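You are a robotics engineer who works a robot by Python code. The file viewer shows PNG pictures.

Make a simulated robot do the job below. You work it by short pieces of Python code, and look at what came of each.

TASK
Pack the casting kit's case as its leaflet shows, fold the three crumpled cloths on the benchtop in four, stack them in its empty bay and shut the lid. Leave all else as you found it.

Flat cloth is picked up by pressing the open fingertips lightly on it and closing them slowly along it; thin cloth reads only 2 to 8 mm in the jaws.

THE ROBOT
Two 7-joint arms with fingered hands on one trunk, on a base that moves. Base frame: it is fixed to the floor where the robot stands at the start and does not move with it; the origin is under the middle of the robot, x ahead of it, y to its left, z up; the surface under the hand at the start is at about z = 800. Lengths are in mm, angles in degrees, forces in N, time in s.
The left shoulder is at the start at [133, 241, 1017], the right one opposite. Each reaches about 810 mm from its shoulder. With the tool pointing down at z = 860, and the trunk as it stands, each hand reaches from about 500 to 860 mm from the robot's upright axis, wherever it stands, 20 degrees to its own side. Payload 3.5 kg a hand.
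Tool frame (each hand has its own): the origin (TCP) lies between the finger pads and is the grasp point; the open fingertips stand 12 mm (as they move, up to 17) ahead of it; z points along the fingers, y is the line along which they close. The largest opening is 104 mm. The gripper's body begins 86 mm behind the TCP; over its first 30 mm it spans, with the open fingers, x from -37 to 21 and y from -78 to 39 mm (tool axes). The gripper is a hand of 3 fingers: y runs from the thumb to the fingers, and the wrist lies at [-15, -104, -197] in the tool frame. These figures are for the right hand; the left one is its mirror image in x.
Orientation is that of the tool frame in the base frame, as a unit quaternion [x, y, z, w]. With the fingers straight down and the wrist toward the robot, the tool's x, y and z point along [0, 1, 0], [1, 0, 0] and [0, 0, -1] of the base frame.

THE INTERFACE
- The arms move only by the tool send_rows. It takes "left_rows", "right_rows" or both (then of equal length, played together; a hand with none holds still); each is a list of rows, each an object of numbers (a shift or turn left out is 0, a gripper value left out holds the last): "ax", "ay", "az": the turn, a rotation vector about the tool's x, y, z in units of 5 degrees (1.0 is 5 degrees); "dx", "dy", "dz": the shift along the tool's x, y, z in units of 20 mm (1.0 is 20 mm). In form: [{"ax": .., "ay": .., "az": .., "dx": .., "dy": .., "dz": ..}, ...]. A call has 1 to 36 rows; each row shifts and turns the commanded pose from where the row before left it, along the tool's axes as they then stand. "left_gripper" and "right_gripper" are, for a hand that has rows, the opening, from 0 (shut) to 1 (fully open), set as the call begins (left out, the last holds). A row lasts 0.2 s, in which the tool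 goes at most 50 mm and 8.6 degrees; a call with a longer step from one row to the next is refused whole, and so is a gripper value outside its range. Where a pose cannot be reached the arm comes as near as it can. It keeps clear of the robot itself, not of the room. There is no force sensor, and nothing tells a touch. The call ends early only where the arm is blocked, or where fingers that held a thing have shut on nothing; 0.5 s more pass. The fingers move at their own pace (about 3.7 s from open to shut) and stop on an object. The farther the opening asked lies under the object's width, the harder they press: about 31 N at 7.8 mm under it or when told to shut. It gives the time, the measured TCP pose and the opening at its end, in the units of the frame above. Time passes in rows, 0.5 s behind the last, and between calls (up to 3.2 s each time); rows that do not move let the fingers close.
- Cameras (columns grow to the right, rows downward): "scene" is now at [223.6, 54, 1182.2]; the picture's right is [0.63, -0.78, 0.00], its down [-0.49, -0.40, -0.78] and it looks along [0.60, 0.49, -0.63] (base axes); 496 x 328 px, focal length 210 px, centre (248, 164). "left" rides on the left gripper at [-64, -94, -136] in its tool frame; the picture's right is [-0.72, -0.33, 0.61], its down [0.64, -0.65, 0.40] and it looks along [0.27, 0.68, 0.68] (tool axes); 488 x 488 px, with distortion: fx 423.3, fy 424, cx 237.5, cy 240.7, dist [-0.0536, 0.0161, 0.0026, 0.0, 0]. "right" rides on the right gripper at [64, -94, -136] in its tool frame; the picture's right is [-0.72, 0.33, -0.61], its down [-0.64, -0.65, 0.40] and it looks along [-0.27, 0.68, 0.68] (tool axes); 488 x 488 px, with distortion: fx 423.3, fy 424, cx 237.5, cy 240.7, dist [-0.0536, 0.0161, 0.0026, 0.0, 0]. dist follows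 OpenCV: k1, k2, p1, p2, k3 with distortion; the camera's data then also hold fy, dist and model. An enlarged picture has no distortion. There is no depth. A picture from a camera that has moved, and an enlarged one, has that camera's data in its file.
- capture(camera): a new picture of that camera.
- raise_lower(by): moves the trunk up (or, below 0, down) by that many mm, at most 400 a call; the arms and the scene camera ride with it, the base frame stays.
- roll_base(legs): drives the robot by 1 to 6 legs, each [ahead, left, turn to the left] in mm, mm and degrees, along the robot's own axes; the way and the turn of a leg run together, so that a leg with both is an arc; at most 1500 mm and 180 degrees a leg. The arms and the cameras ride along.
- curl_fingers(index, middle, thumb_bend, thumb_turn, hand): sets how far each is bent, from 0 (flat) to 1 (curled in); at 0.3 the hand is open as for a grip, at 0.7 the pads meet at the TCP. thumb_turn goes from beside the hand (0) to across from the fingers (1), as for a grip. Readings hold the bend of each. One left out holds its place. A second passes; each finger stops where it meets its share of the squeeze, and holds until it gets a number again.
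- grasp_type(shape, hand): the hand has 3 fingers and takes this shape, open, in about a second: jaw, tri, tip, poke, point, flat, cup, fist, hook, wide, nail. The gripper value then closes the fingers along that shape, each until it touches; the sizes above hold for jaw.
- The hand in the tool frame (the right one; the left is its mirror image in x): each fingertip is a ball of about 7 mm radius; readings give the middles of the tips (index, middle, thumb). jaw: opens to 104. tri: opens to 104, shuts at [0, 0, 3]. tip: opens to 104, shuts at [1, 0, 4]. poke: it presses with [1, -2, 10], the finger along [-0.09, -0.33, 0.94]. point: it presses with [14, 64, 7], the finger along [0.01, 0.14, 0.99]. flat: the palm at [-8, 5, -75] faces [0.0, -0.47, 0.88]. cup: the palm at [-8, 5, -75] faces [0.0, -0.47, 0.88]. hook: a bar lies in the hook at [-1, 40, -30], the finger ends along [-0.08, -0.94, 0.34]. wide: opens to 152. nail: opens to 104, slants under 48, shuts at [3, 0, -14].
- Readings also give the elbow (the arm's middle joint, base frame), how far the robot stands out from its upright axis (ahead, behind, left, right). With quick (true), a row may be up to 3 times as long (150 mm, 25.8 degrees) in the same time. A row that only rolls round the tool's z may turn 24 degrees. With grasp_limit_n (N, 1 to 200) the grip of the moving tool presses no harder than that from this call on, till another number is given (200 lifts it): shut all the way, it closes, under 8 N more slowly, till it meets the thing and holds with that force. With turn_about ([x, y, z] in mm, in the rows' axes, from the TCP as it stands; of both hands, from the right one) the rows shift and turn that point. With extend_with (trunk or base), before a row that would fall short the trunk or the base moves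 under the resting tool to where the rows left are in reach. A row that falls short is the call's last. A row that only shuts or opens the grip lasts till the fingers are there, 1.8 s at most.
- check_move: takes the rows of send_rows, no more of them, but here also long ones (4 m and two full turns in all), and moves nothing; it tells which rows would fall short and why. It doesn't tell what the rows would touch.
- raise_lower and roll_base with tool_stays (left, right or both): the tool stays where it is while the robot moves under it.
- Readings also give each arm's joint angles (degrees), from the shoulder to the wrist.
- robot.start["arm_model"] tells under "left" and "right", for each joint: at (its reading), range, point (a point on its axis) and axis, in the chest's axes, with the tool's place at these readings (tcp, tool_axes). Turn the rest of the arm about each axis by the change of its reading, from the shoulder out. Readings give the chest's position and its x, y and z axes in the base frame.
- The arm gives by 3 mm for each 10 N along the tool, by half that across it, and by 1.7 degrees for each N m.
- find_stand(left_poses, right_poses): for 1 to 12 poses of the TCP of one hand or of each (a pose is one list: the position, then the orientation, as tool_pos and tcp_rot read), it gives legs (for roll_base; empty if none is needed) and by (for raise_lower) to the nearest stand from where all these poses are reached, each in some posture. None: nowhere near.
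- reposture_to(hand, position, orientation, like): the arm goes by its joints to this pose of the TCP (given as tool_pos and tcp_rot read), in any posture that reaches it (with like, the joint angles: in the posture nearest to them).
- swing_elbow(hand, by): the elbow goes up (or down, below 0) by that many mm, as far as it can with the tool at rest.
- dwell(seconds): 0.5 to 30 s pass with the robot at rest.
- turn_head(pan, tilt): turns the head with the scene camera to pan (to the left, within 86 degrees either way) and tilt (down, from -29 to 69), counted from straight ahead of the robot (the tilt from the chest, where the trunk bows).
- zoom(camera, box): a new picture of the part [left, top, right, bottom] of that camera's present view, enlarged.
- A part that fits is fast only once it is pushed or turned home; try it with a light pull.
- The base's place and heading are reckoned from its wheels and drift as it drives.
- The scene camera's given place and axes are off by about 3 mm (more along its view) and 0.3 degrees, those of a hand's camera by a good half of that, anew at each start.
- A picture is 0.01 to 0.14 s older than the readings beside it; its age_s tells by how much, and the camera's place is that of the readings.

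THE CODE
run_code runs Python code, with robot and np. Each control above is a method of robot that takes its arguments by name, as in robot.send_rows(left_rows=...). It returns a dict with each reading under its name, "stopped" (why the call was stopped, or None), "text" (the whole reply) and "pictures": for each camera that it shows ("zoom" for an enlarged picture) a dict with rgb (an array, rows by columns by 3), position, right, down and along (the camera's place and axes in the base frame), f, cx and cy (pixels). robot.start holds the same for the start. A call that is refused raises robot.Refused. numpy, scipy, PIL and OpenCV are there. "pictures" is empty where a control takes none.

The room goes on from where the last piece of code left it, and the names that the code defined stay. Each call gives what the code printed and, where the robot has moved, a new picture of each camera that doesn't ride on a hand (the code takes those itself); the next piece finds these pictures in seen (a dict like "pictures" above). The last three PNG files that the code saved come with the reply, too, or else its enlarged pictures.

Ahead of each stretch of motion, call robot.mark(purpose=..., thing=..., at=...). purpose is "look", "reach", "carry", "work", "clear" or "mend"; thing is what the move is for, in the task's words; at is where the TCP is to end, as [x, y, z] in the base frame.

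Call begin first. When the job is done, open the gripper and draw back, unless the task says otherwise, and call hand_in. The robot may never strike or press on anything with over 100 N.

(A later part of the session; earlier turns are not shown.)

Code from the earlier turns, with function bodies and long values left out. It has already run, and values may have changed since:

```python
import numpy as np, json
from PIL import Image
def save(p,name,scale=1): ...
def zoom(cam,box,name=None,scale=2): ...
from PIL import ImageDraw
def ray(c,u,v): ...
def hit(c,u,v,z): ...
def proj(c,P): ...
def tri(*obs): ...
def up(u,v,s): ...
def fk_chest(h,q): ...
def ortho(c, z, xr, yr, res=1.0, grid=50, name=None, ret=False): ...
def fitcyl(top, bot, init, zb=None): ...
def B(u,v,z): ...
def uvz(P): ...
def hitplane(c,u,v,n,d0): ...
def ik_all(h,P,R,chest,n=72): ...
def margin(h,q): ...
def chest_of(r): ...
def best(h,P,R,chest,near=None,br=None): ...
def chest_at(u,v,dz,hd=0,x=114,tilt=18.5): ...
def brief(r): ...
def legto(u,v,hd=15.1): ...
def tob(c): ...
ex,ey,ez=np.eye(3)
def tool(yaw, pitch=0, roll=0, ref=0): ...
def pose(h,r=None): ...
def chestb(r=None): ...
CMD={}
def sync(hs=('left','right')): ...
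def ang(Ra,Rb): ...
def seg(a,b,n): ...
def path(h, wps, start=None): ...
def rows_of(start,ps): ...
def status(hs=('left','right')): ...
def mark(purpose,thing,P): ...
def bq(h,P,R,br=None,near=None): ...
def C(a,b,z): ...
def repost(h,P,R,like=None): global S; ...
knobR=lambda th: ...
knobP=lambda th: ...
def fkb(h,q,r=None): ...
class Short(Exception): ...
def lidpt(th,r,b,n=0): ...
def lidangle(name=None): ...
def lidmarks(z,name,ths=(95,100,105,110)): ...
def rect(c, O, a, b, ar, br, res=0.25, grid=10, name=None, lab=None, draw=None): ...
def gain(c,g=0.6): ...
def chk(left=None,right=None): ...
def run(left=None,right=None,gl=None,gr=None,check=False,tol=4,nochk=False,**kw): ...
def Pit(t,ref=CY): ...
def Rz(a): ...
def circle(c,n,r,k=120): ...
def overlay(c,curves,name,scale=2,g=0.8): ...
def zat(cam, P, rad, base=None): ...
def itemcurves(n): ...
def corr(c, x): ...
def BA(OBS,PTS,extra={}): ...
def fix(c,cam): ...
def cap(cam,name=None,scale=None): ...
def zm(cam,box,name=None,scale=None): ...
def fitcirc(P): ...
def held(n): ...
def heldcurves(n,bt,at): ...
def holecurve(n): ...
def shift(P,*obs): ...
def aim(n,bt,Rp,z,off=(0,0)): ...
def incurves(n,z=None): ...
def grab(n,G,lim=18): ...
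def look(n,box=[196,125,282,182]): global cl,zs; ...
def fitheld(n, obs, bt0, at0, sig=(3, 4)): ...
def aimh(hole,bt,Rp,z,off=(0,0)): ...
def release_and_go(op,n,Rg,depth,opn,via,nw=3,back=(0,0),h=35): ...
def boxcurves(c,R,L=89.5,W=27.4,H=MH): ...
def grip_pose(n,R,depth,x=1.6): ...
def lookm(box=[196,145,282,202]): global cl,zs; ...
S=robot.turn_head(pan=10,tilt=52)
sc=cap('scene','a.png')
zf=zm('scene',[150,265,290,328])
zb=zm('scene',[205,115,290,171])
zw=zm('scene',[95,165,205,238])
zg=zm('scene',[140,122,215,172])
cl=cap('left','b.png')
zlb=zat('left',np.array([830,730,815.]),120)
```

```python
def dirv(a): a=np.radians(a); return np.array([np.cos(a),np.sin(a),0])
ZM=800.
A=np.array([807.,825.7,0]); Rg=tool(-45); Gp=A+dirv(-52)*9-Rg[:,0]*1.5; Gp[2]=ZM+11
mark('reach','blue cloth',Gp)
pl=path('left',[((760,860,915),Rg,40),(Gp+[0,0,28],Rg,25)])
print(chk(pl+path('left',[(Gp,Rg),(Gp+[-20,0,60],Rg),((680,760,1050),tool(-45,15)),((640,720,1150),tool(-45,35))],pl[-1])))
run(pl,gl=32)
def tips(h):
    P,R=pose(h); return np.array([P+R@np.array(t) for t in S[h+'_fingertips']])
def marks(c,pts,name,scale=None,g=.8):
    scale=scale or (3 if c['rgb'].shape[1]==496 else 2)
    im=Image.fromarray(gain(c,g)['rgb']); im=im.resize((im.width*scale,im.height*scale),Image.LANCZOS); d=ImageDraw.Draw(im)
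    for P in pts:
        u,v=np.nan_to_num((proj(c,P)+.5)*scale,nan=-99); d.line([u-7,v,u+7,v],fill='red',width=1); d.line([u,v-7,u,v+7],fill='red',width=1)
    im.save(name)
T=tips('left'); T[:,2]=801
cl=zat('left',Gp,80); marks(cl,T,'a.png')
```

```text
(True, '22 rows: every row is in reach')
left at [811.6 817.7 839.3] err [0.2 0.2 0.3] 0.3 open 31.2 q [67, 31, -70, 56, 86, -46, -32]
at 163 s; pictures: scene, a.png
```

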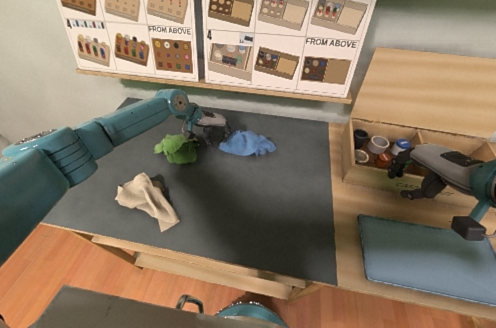

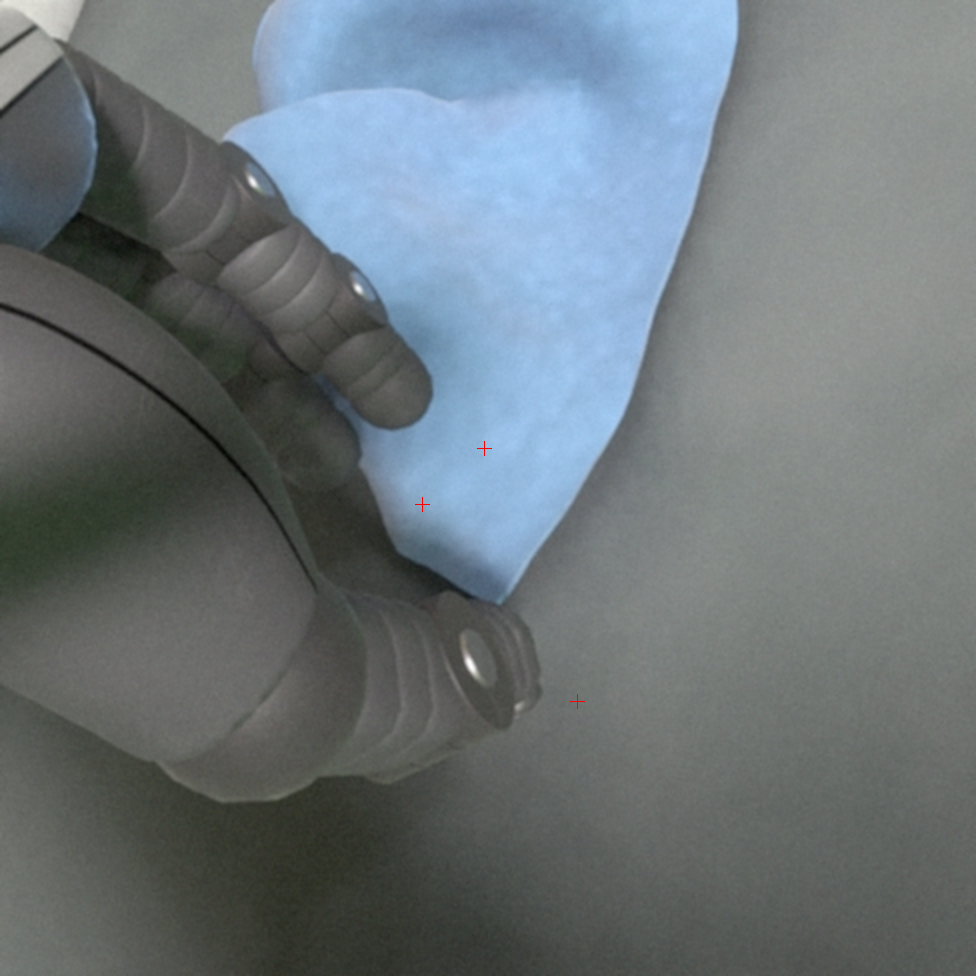

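```python
run(path('left',[(Gp+[0,0,8],Rg,12),(Gp,Rg,4)]),tol=6); print(tips('left'))
cl=zat('left',Gp,60); save(gain(cl,.8),'a.png',2)
run([CMD['left']]*2,gl=0,grasp_limit_n=20,tol=6); print(S['left_fingertips'])
cl=zat('left',Gp,60); save(gain(cl,.8),'b.png',2)
```

```text
left at [811.9 817.3 812.8] err [ 0.5 -0.2  1.8] 0.5 open 31.2 q [65, 28, -68, 51, 87, -44, -36]
[[824.63 796.18 808.74]
 [835.49 808.38 809.38]
 [795.13 835.25 810.14]]
left at [810.8 816.3 812.6] err [-0.6 -1.3  1.6] 0.4 open 0.0 q [65, 28, -68, 51, 87, -44, -36]
[[-5.3, 8.0, 4.8], [11.4, 6.1, 3.1], [1.7, 6.0, 0.0]]
at 167 s; pictures: scene, a.png, b.png
```

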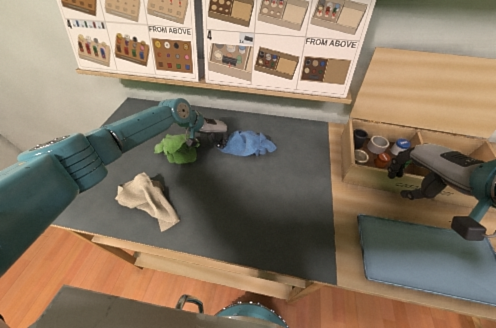

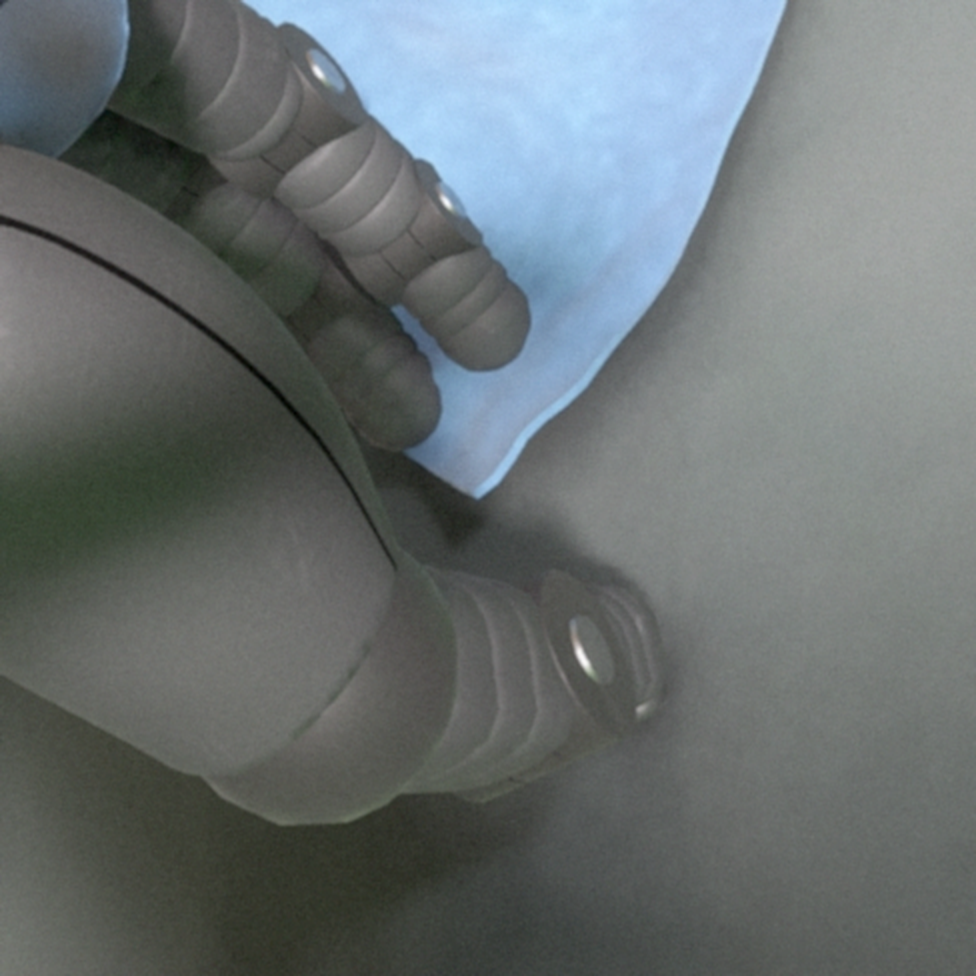

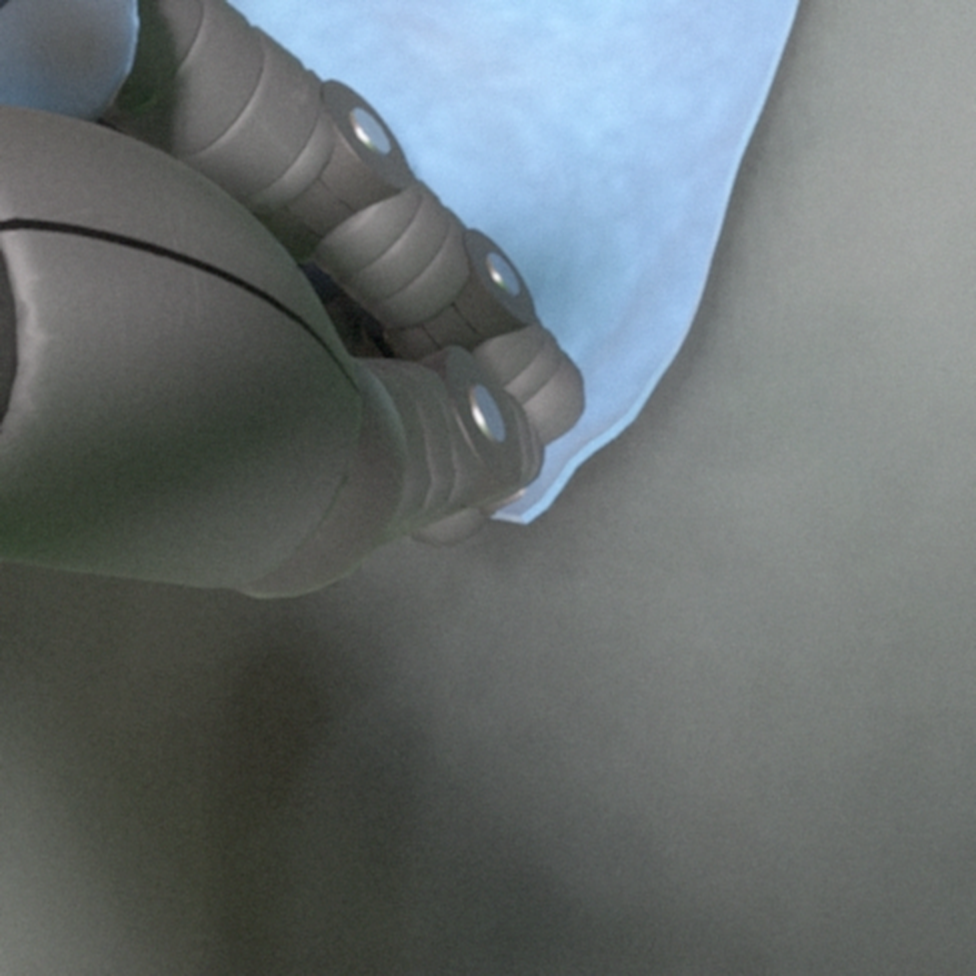

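```python
zs=zat('scene',Gp,45); save(gain(zs,.7),'a.png',3); print(S['left_bend'])
```

```text
[0.7, 0.71, 0.7, 1.0]
at 167 s; pictures: a.png
```

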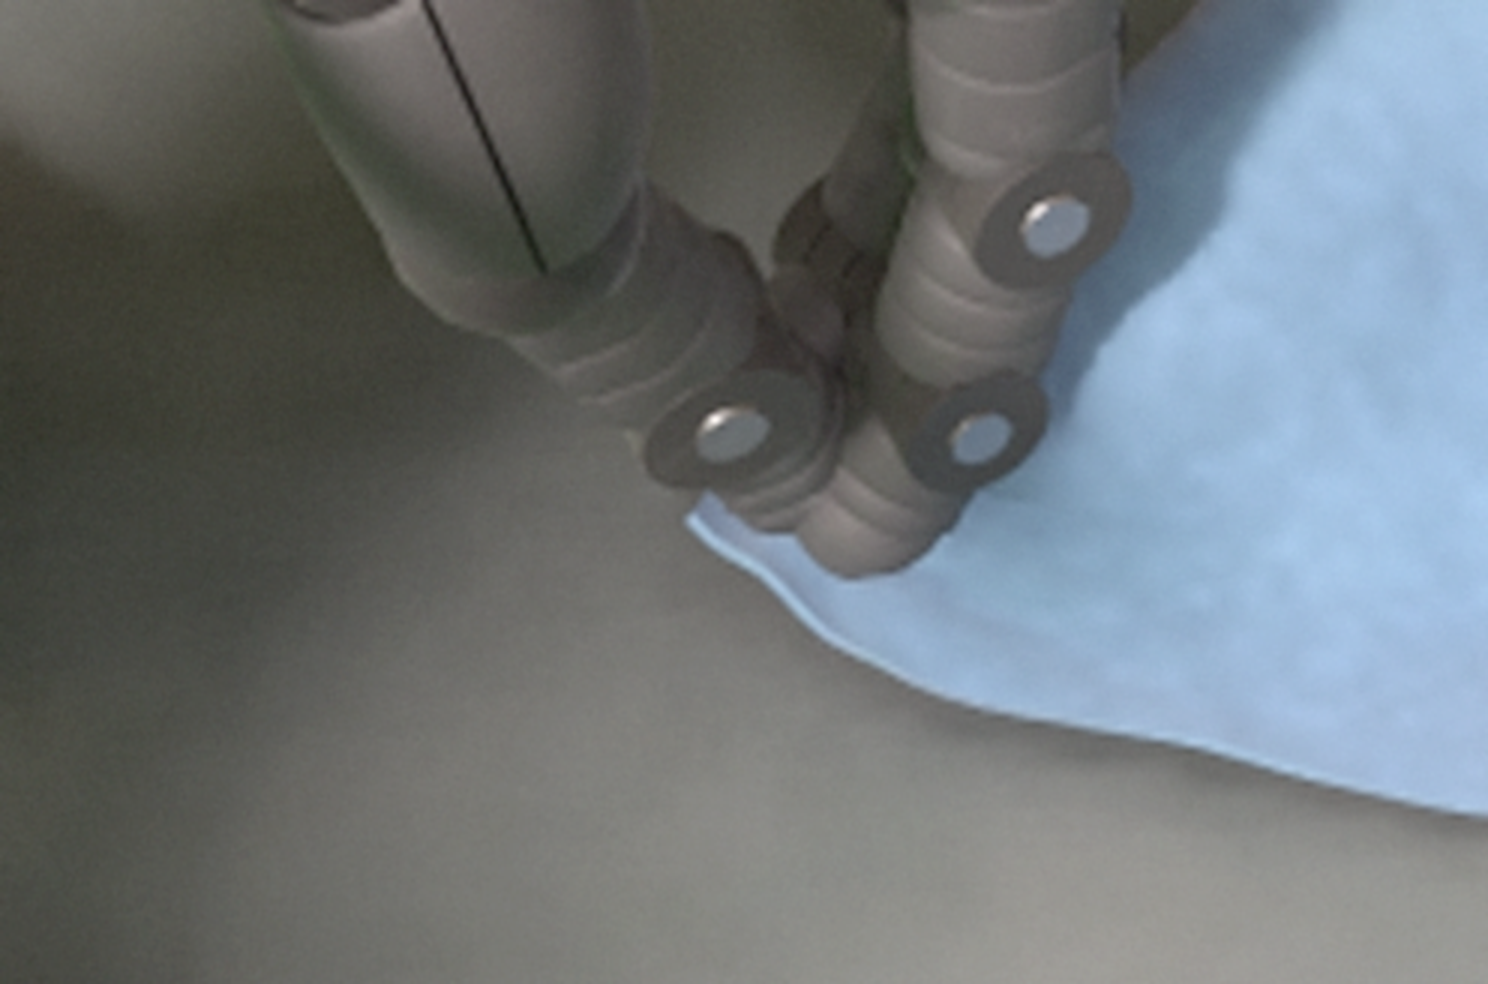

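```python
def toolc(yaw,lean=0,side=0):
    # lean: hand leans back towards the thumb (thumb lower); side: turn about the closing line
    return tool(0,lean,side,ref=yaw)
A=hit(zs,*up(686,521,3),808); print(A,tri((zs,*up(686,521,3)),(cl,*up(527,522,2))))
A=tri((zs,*up(686,521,3)),(cl,*up(527,522,2)))[0]
Rg=toolc(-58,3); Gp=A+dirv(-58)*35-Rg[:,0]*1.5; Gp[2]=ZM+10.5
mark('mend','blue cloth',Gp)
P,R=CMD['left']
run(path('left',[(P+[0,0,14],R,7)]),quiet=True)
run(path('left',[(Gp+[0,0,28],Rg,8,5)]),gl=40)
T=tips('left'); T[:,2]=802
cl=zat('left',Gp,70); marks(cl,T,'a.png')
```

```text
[805.46 823.55 808.  ] (array([802.16, 821.97, 812.58]), [0.5, 0.5])
left at [819.5 790.9 839.2] err [ 0.1 -0.6  0.7] 0.4 open 40.6 q [67, 23, -63, 43, 95, -52, -56]
at 169 s; pictures: scene, a.png
```

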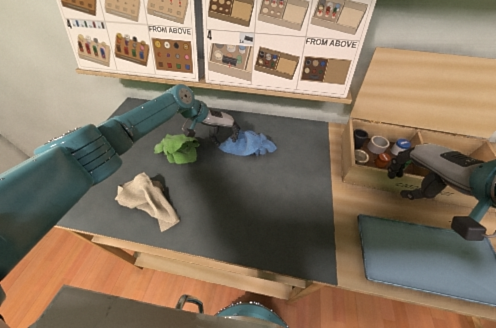

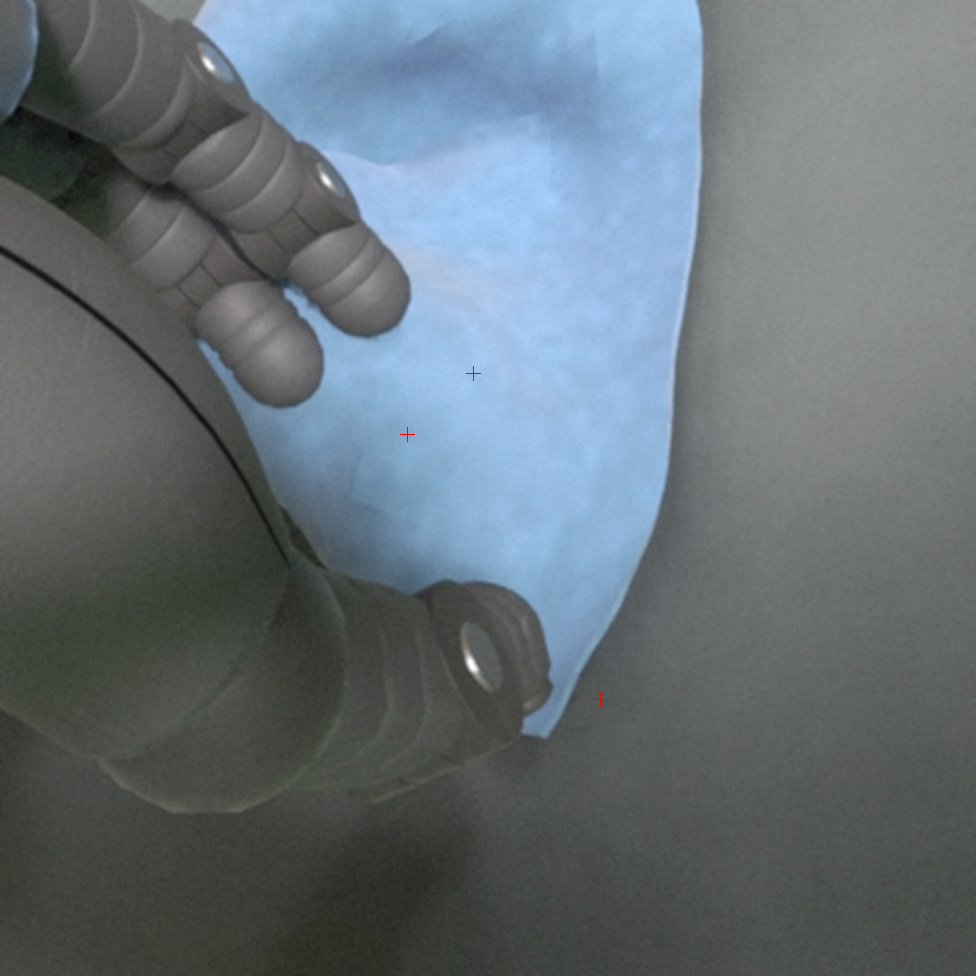

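```python
Gp=Gp+[5,1,0]
run(path('left',[(Gp+[0,0,10],Rg,12),(Gp,Rg,4)]),tol=6); print(tips('left'))
cl=zat('left',Gp,60); save(gain(cl,.8),'a.png',2)
run([CMD['left']]*2,gl=0,grasp_limit_n=20,tol=6); print(S['left_fingertips'])
cl=zat('left',Gp,60); save(gain(cl,.8),'b.png',2)
zs=zat('scene',Gp,45); save(gain(zs,.7),'c.png',3); print(S['left_bend'])
```

```text
left at [824.9 792.8 814.3] err [0.5 0.3 3.8] 0.3 open 39.1 q [68, 17, -61, 29, 97, -53, -66]
[[835.35 766.43 811.97]
 [847.62 775.67 811.75]
 [809.7  816.78 809.97]]
left at [825.5 794.1 814.6] err [1.  1.6 4.1] 0.4 open 0.0 q [68, 17, -61, 29, 97, -53, -66]
[[-6.8, 1.9, 4.4], [13.4, 0.2, 3.7], [-0.7, -12.7, 4.9]]
[0.71, 0.72, 0.7, 1.0]
at 174 s; pictures: scene, a.png, b.png, c.png
```

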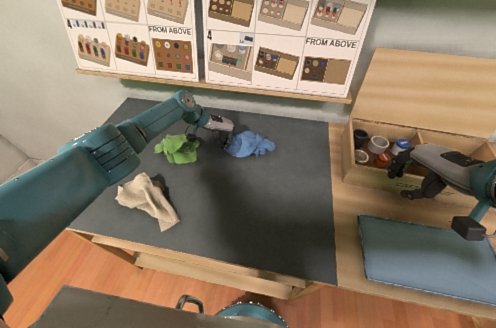

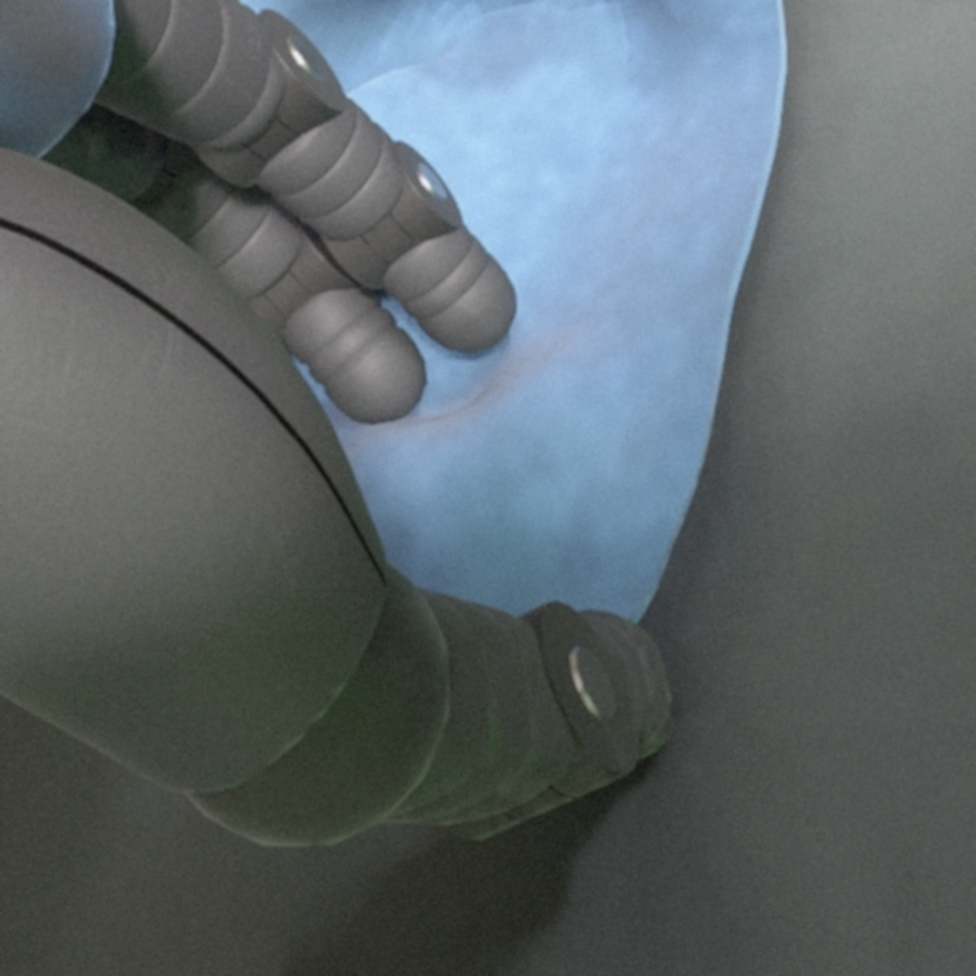

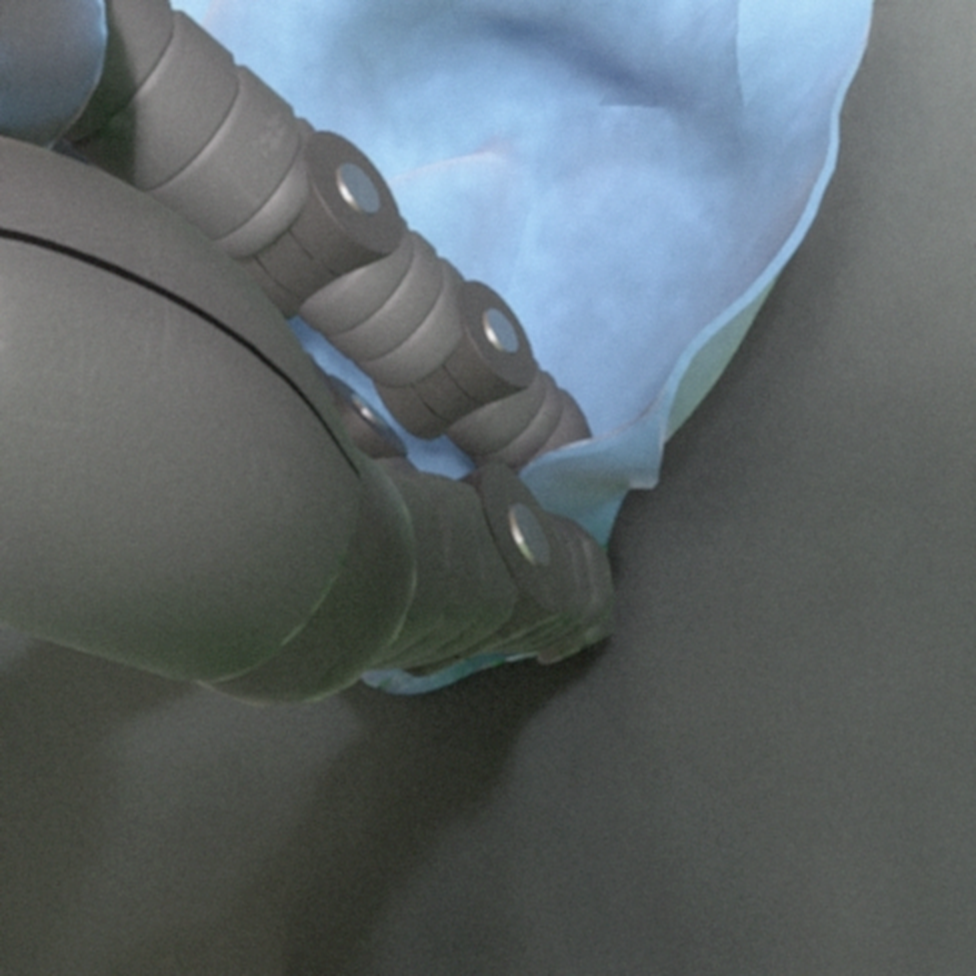

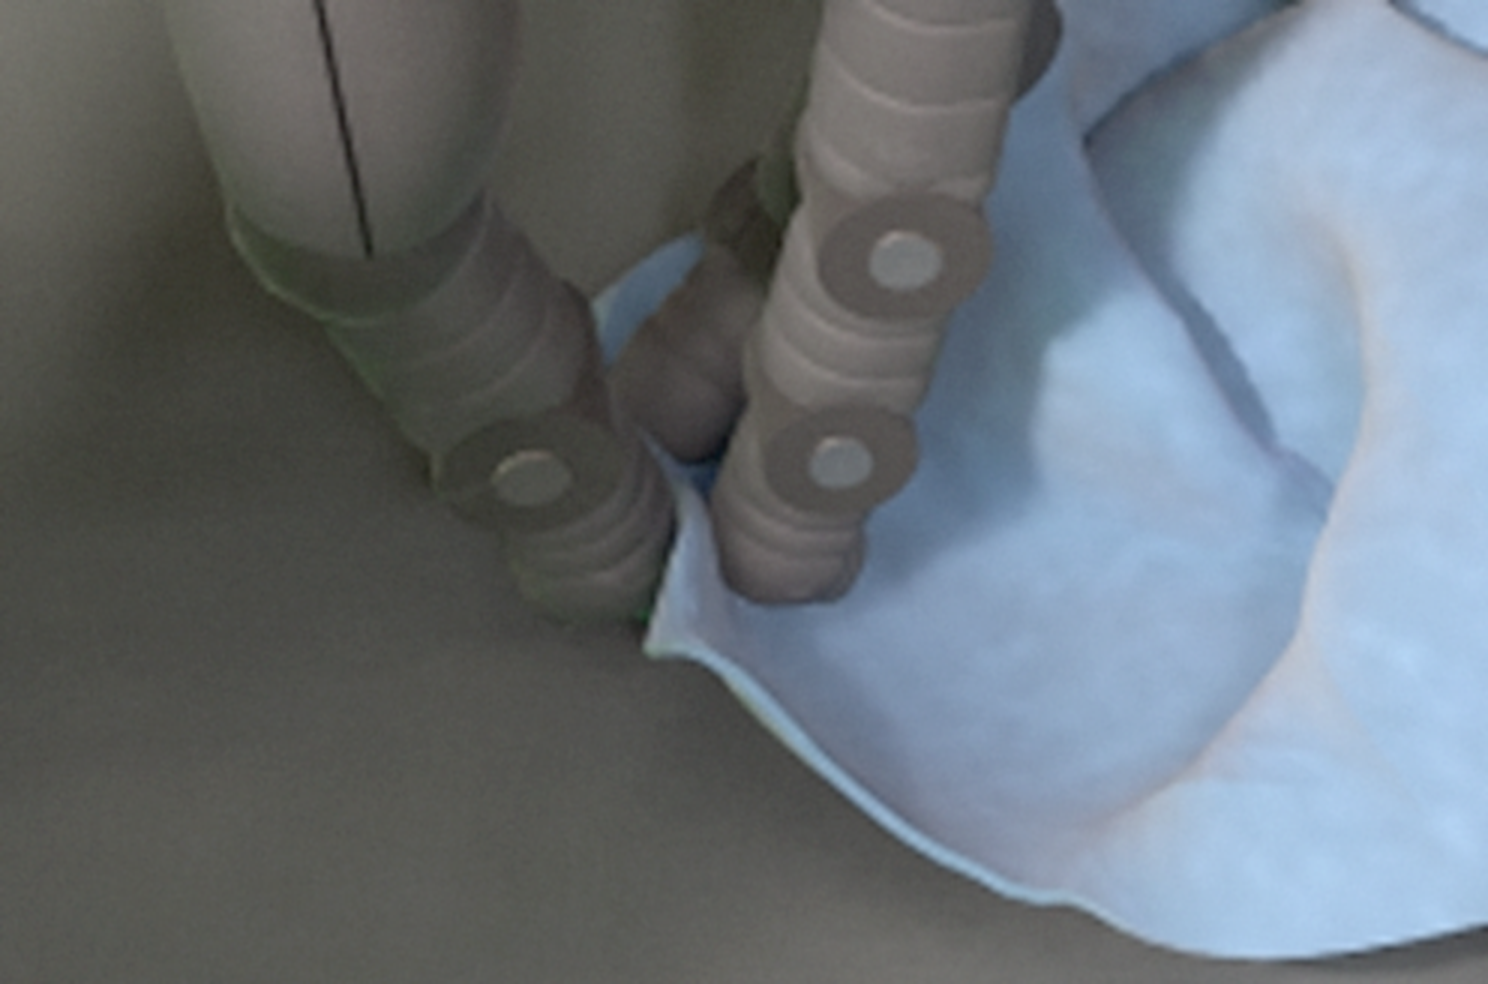

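```python
mark('work','blue cloth',(690,760,1060))
run(path('left',[(Gp+[-3,0,20],Rg,8),(Gp+[-25,10,80],toolc(-55,5),20)]))
print(S['left_fingertips'])
sc=zm('scene',[150,70,330,190],'a.png')
```

```text
left at [799.2 802.8 891. ] err [-0.2  0.3  0.5] 0.3 open 0.0 q [68, 35, -66, 64, 92, -51, -40]
[[-8.0, 2.4, 4.1], [13.4, 0.2, 3.7], [-0.7, -12.7, 4.9]]
at 176 s; pictures: scene, a.png
```

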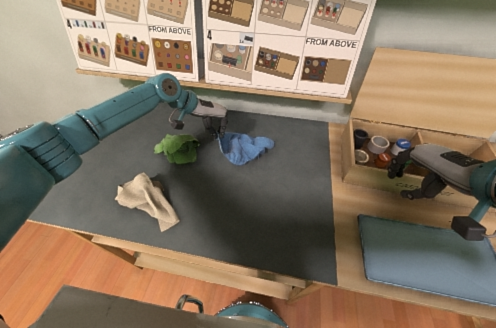

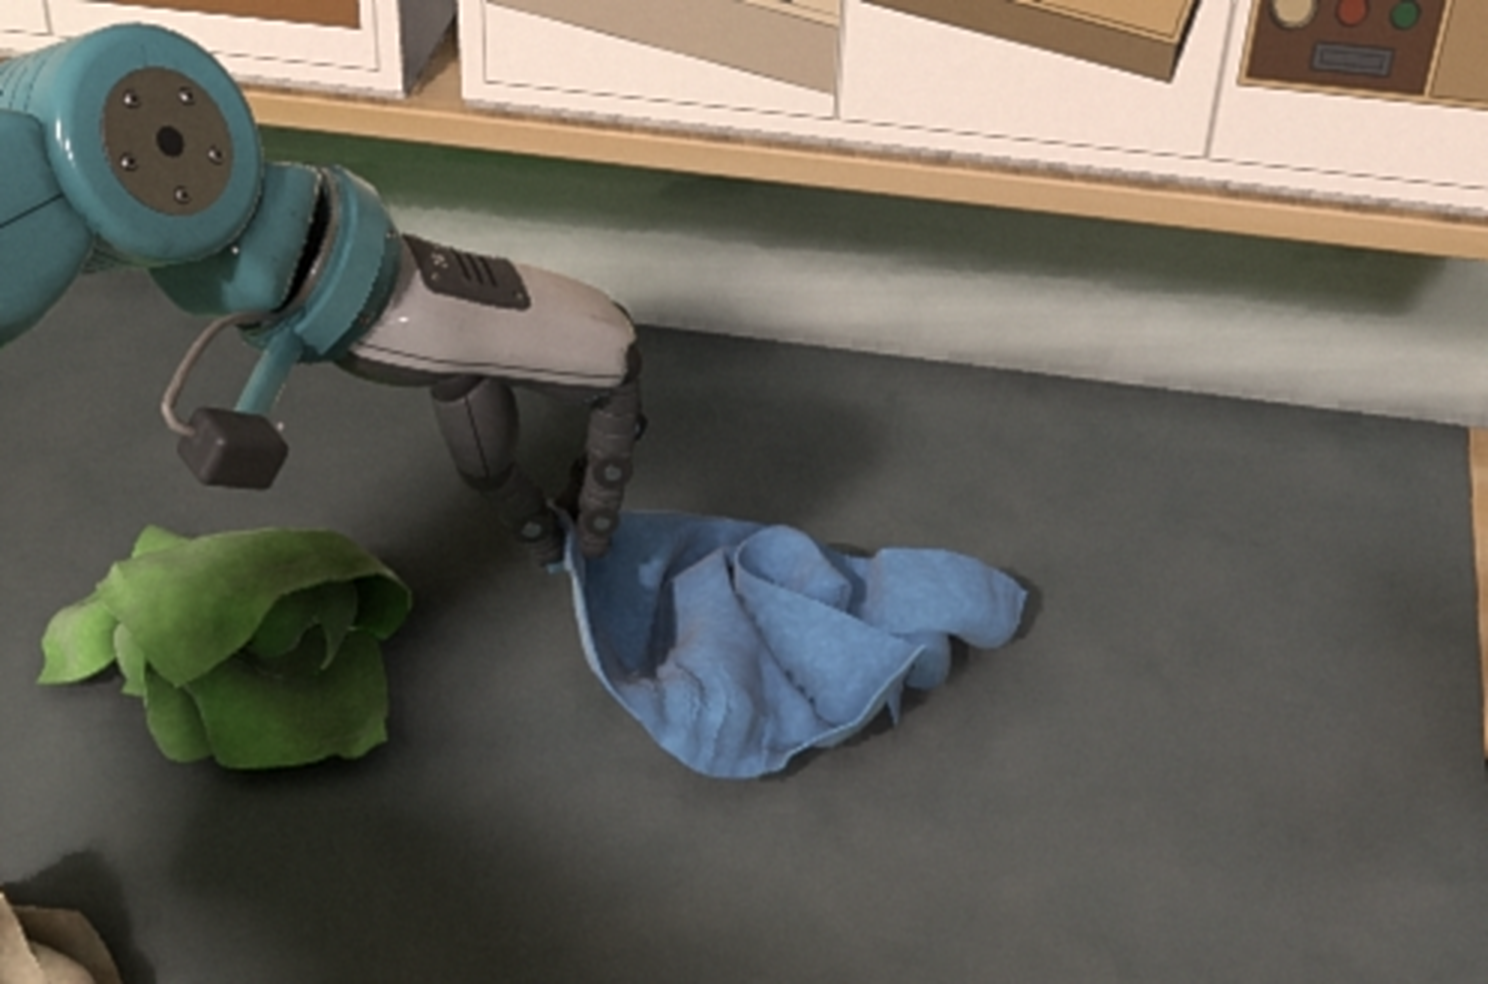

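```python
pl=path('left',[((760,770,980),toolc(-55,12),30),((700,720,1100),toolc(-52,28),30)])
pr=path('right',[((640,430,960),toolc(65,15),20)])
run(pl,pr,gr=50)
print(S['left_fingertips'])
sc=zm('scene',[160,50,370,240],'a.png'); cr=cap('right','b.png')
```

```text
left at [ 699.7  720.4 1101. ] err [-0.3  0.4  1. ] 0.1 open 0.0 q [71, 55, -57, 117, 76, -42, 6]
right at [640.1 430.3 960.4] err [0.1 0.3 0.4] 0.4 open 47.3 q [54, 64, -57, 113, 95, -43, -31]
[[-6.5, 0.7, 4.2], [12.8, -1.5, 3.9], [-0.7, -12.7, 4.9]]
at 180 s; pictures: scene, a.png, b.png
```

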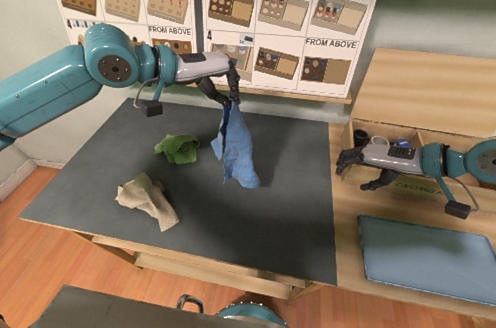

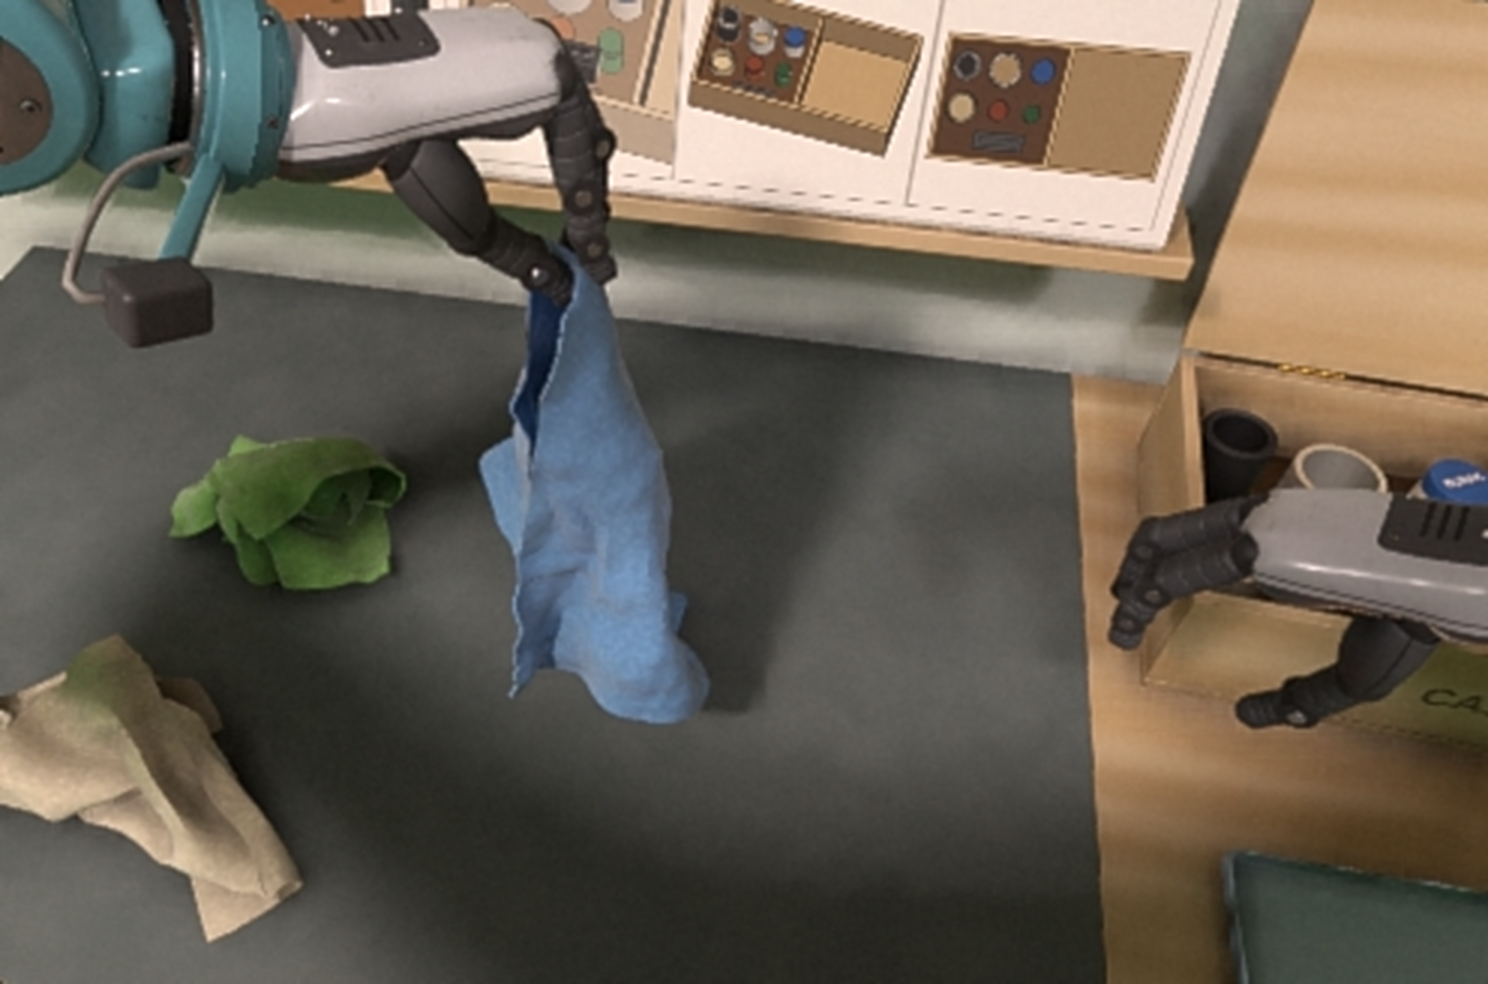

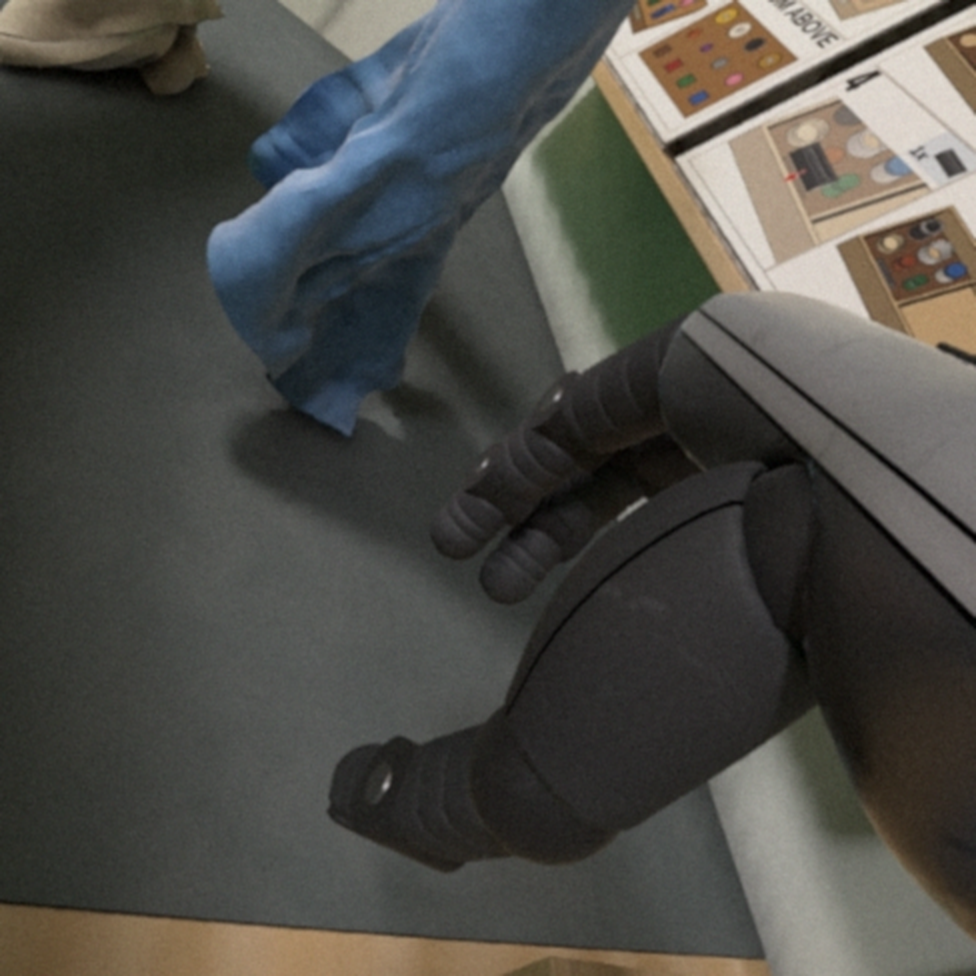

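```python
z1=zm('scene',[175,100,310,195]); save(gain(z1,.7),'a.png',3)
z2=zm('right',[60,0,300,240]); save(gain(z2,.6),'b.png',2)
z3=cap('left'); save(gain(z3,.7),'c.png',2)
```

```text
at 185 s; pictures: a.png, b.png, c.png
```

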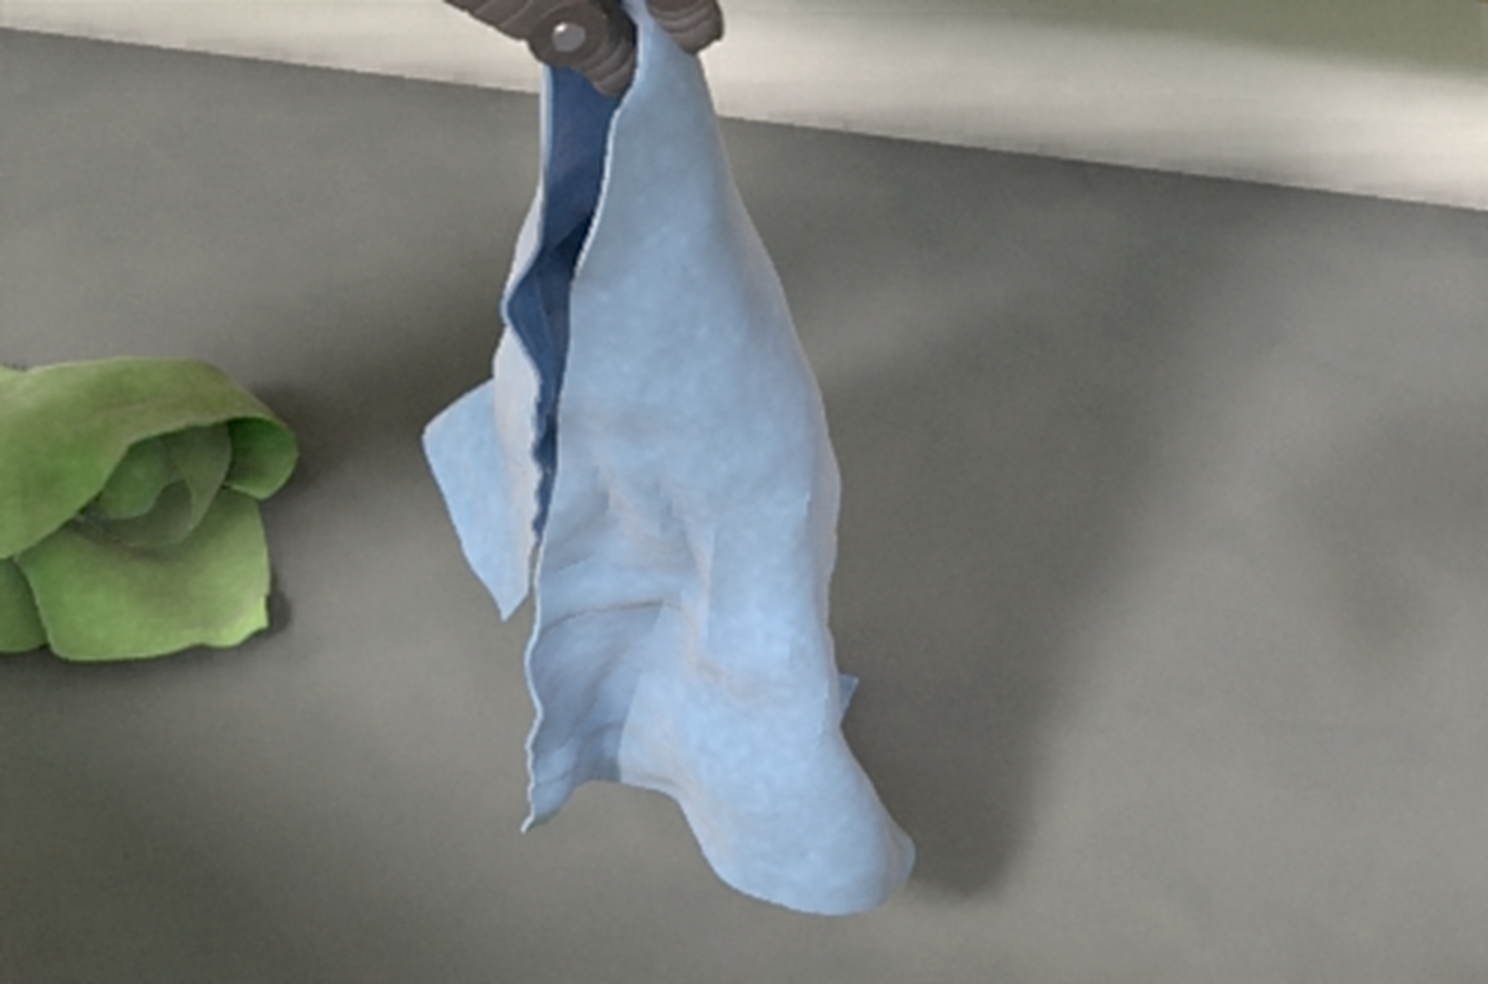

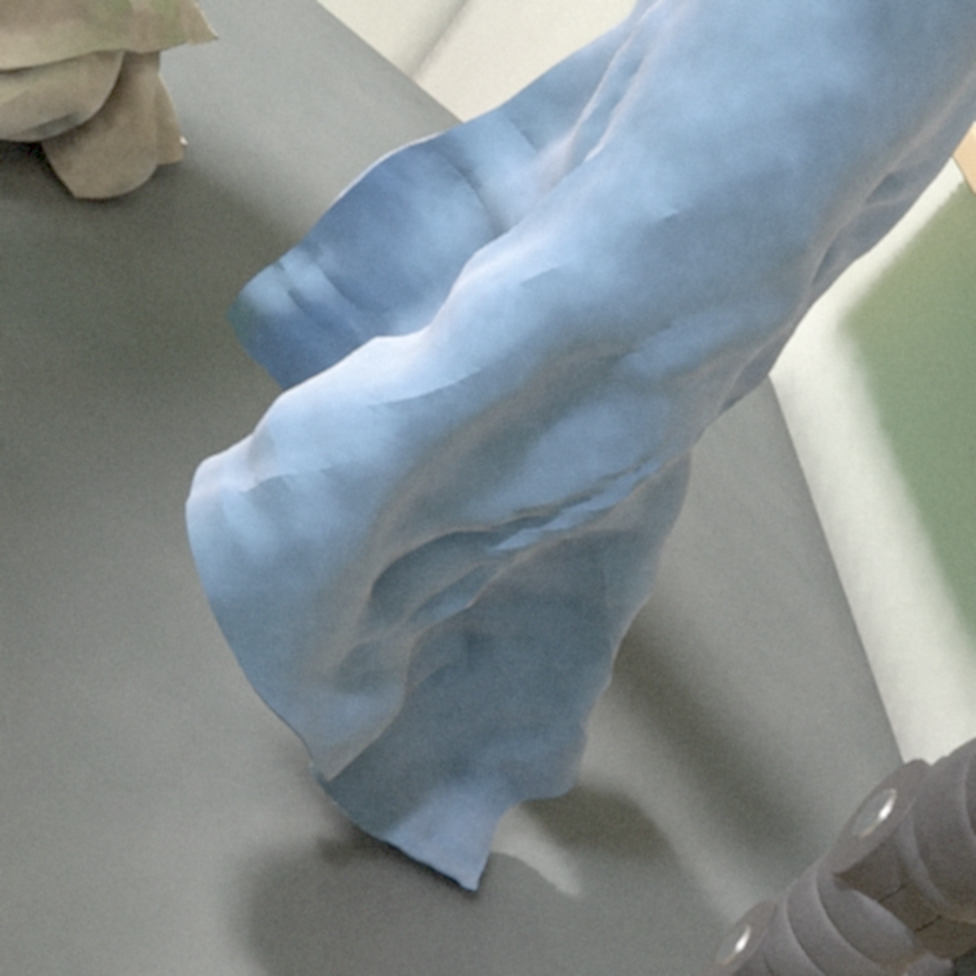

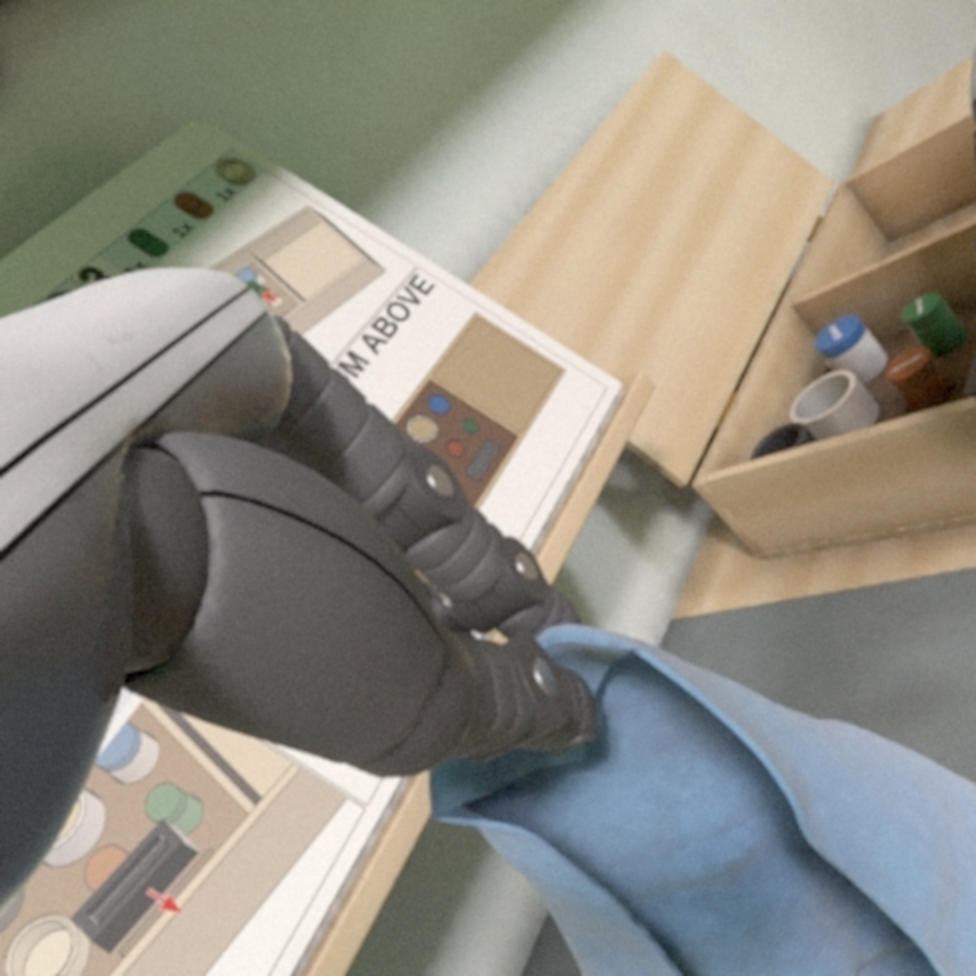

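```python
Bc,e=tri((z1,*up(523,831,3)),(z2,*up(228,313,2))); print('B',Bc,e,np.linalg.norm(Bc-pose('left')[0]))
Cc,e=tri((z1,*up(857,677,3)),(z2,*up(476,891,2))); print('C',Cc,e,np.linalg.norm(Cc-pose('left')[0]))
for a,b in [((528,660),(400,148)),((580,782),(300,390)),((912,850),(190,510)),((545,520),(630,20))]: print(tri((z1,*up(*a,3)),(z2,*up(*b,2))))
for z in(840,860,880,900): print('D',hit(z1,*up(503,620,3),z))
```

```text
B [629.27 756.86 877.41] [0.5, 0.5] 237.2507409296827
C [754.29 683.74 803.06] [0.0, 0.0] 305.10797546743737
(array([639.11, 751.73, 939.36]), [1.9, 1.9])
(array([650.32, 746.13, 875.07]), [0.4, 0.4])
(array([624.97, 650.28, 889.56]), [7.7, 7.7])
(array([653.05, 743.5 , 991.06]), [6.7, 6.7])
D [729.29 793.3  840.  ]
D [713.94 786.91 860.  ]
D [698.59 780.53 880.  ]
D [683.24 774.15 900.  ]
at 185 s; pictures: none, as the robot has not moved
```

```python
def frame(y,z):
    z=np.asarray(z,float); z=z/np.linalg.norm(z); y=np.asarray(y,float); y=y-z*(y@z); y/=np.linalg.norm(y); return np.stack([np.cross(y,z),y,z],1)
def side(yaw,el): # closing line level at yaw, fingers pointing el degrees below level towards the left of it
    return frame(dirv(yaw),dirv(yaw+90)*np.cos(np.radians(el))-ez*np.sin(np.radians(el)))
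RB_=side(-25,50); Bp=np.array([645,640,905.]); stage=Bp-RB_[:,2]*110
pl=path('left',[((702,705,1125),toolc(-25,27),15),((710,685,1125),toolc(8,25),15,7)])
pr=path('right',[((625,490,985),toolc(20,5),20),(stage,RB_,20)])
print(chk(pl,pr+path('right',[(Bp,RB_)],pr[-1])))
mark('reach','second corner of the blue cloth',Bp)
run(pl,pr)
z1=cap('scene','a.png'); z2=cap('right'); save(gain(z2,.7),'b.png',2)
```

```text
(True, '17 rows: every row is in reach')
left at [ 709.7  685.8 1125.8] err [-0.3  0.8  0.8] 0.3 open 0.0 q [81, 21, -66, 121, 18, -112, 75]
right at [614.8 576.  989.4] err [-0.3  0.1  0.1] 0.3 open 47.3 q [40, 28, -58, 138, 4, -94, 107]
at 190 s; pictures: scene, a.png, b.png
```

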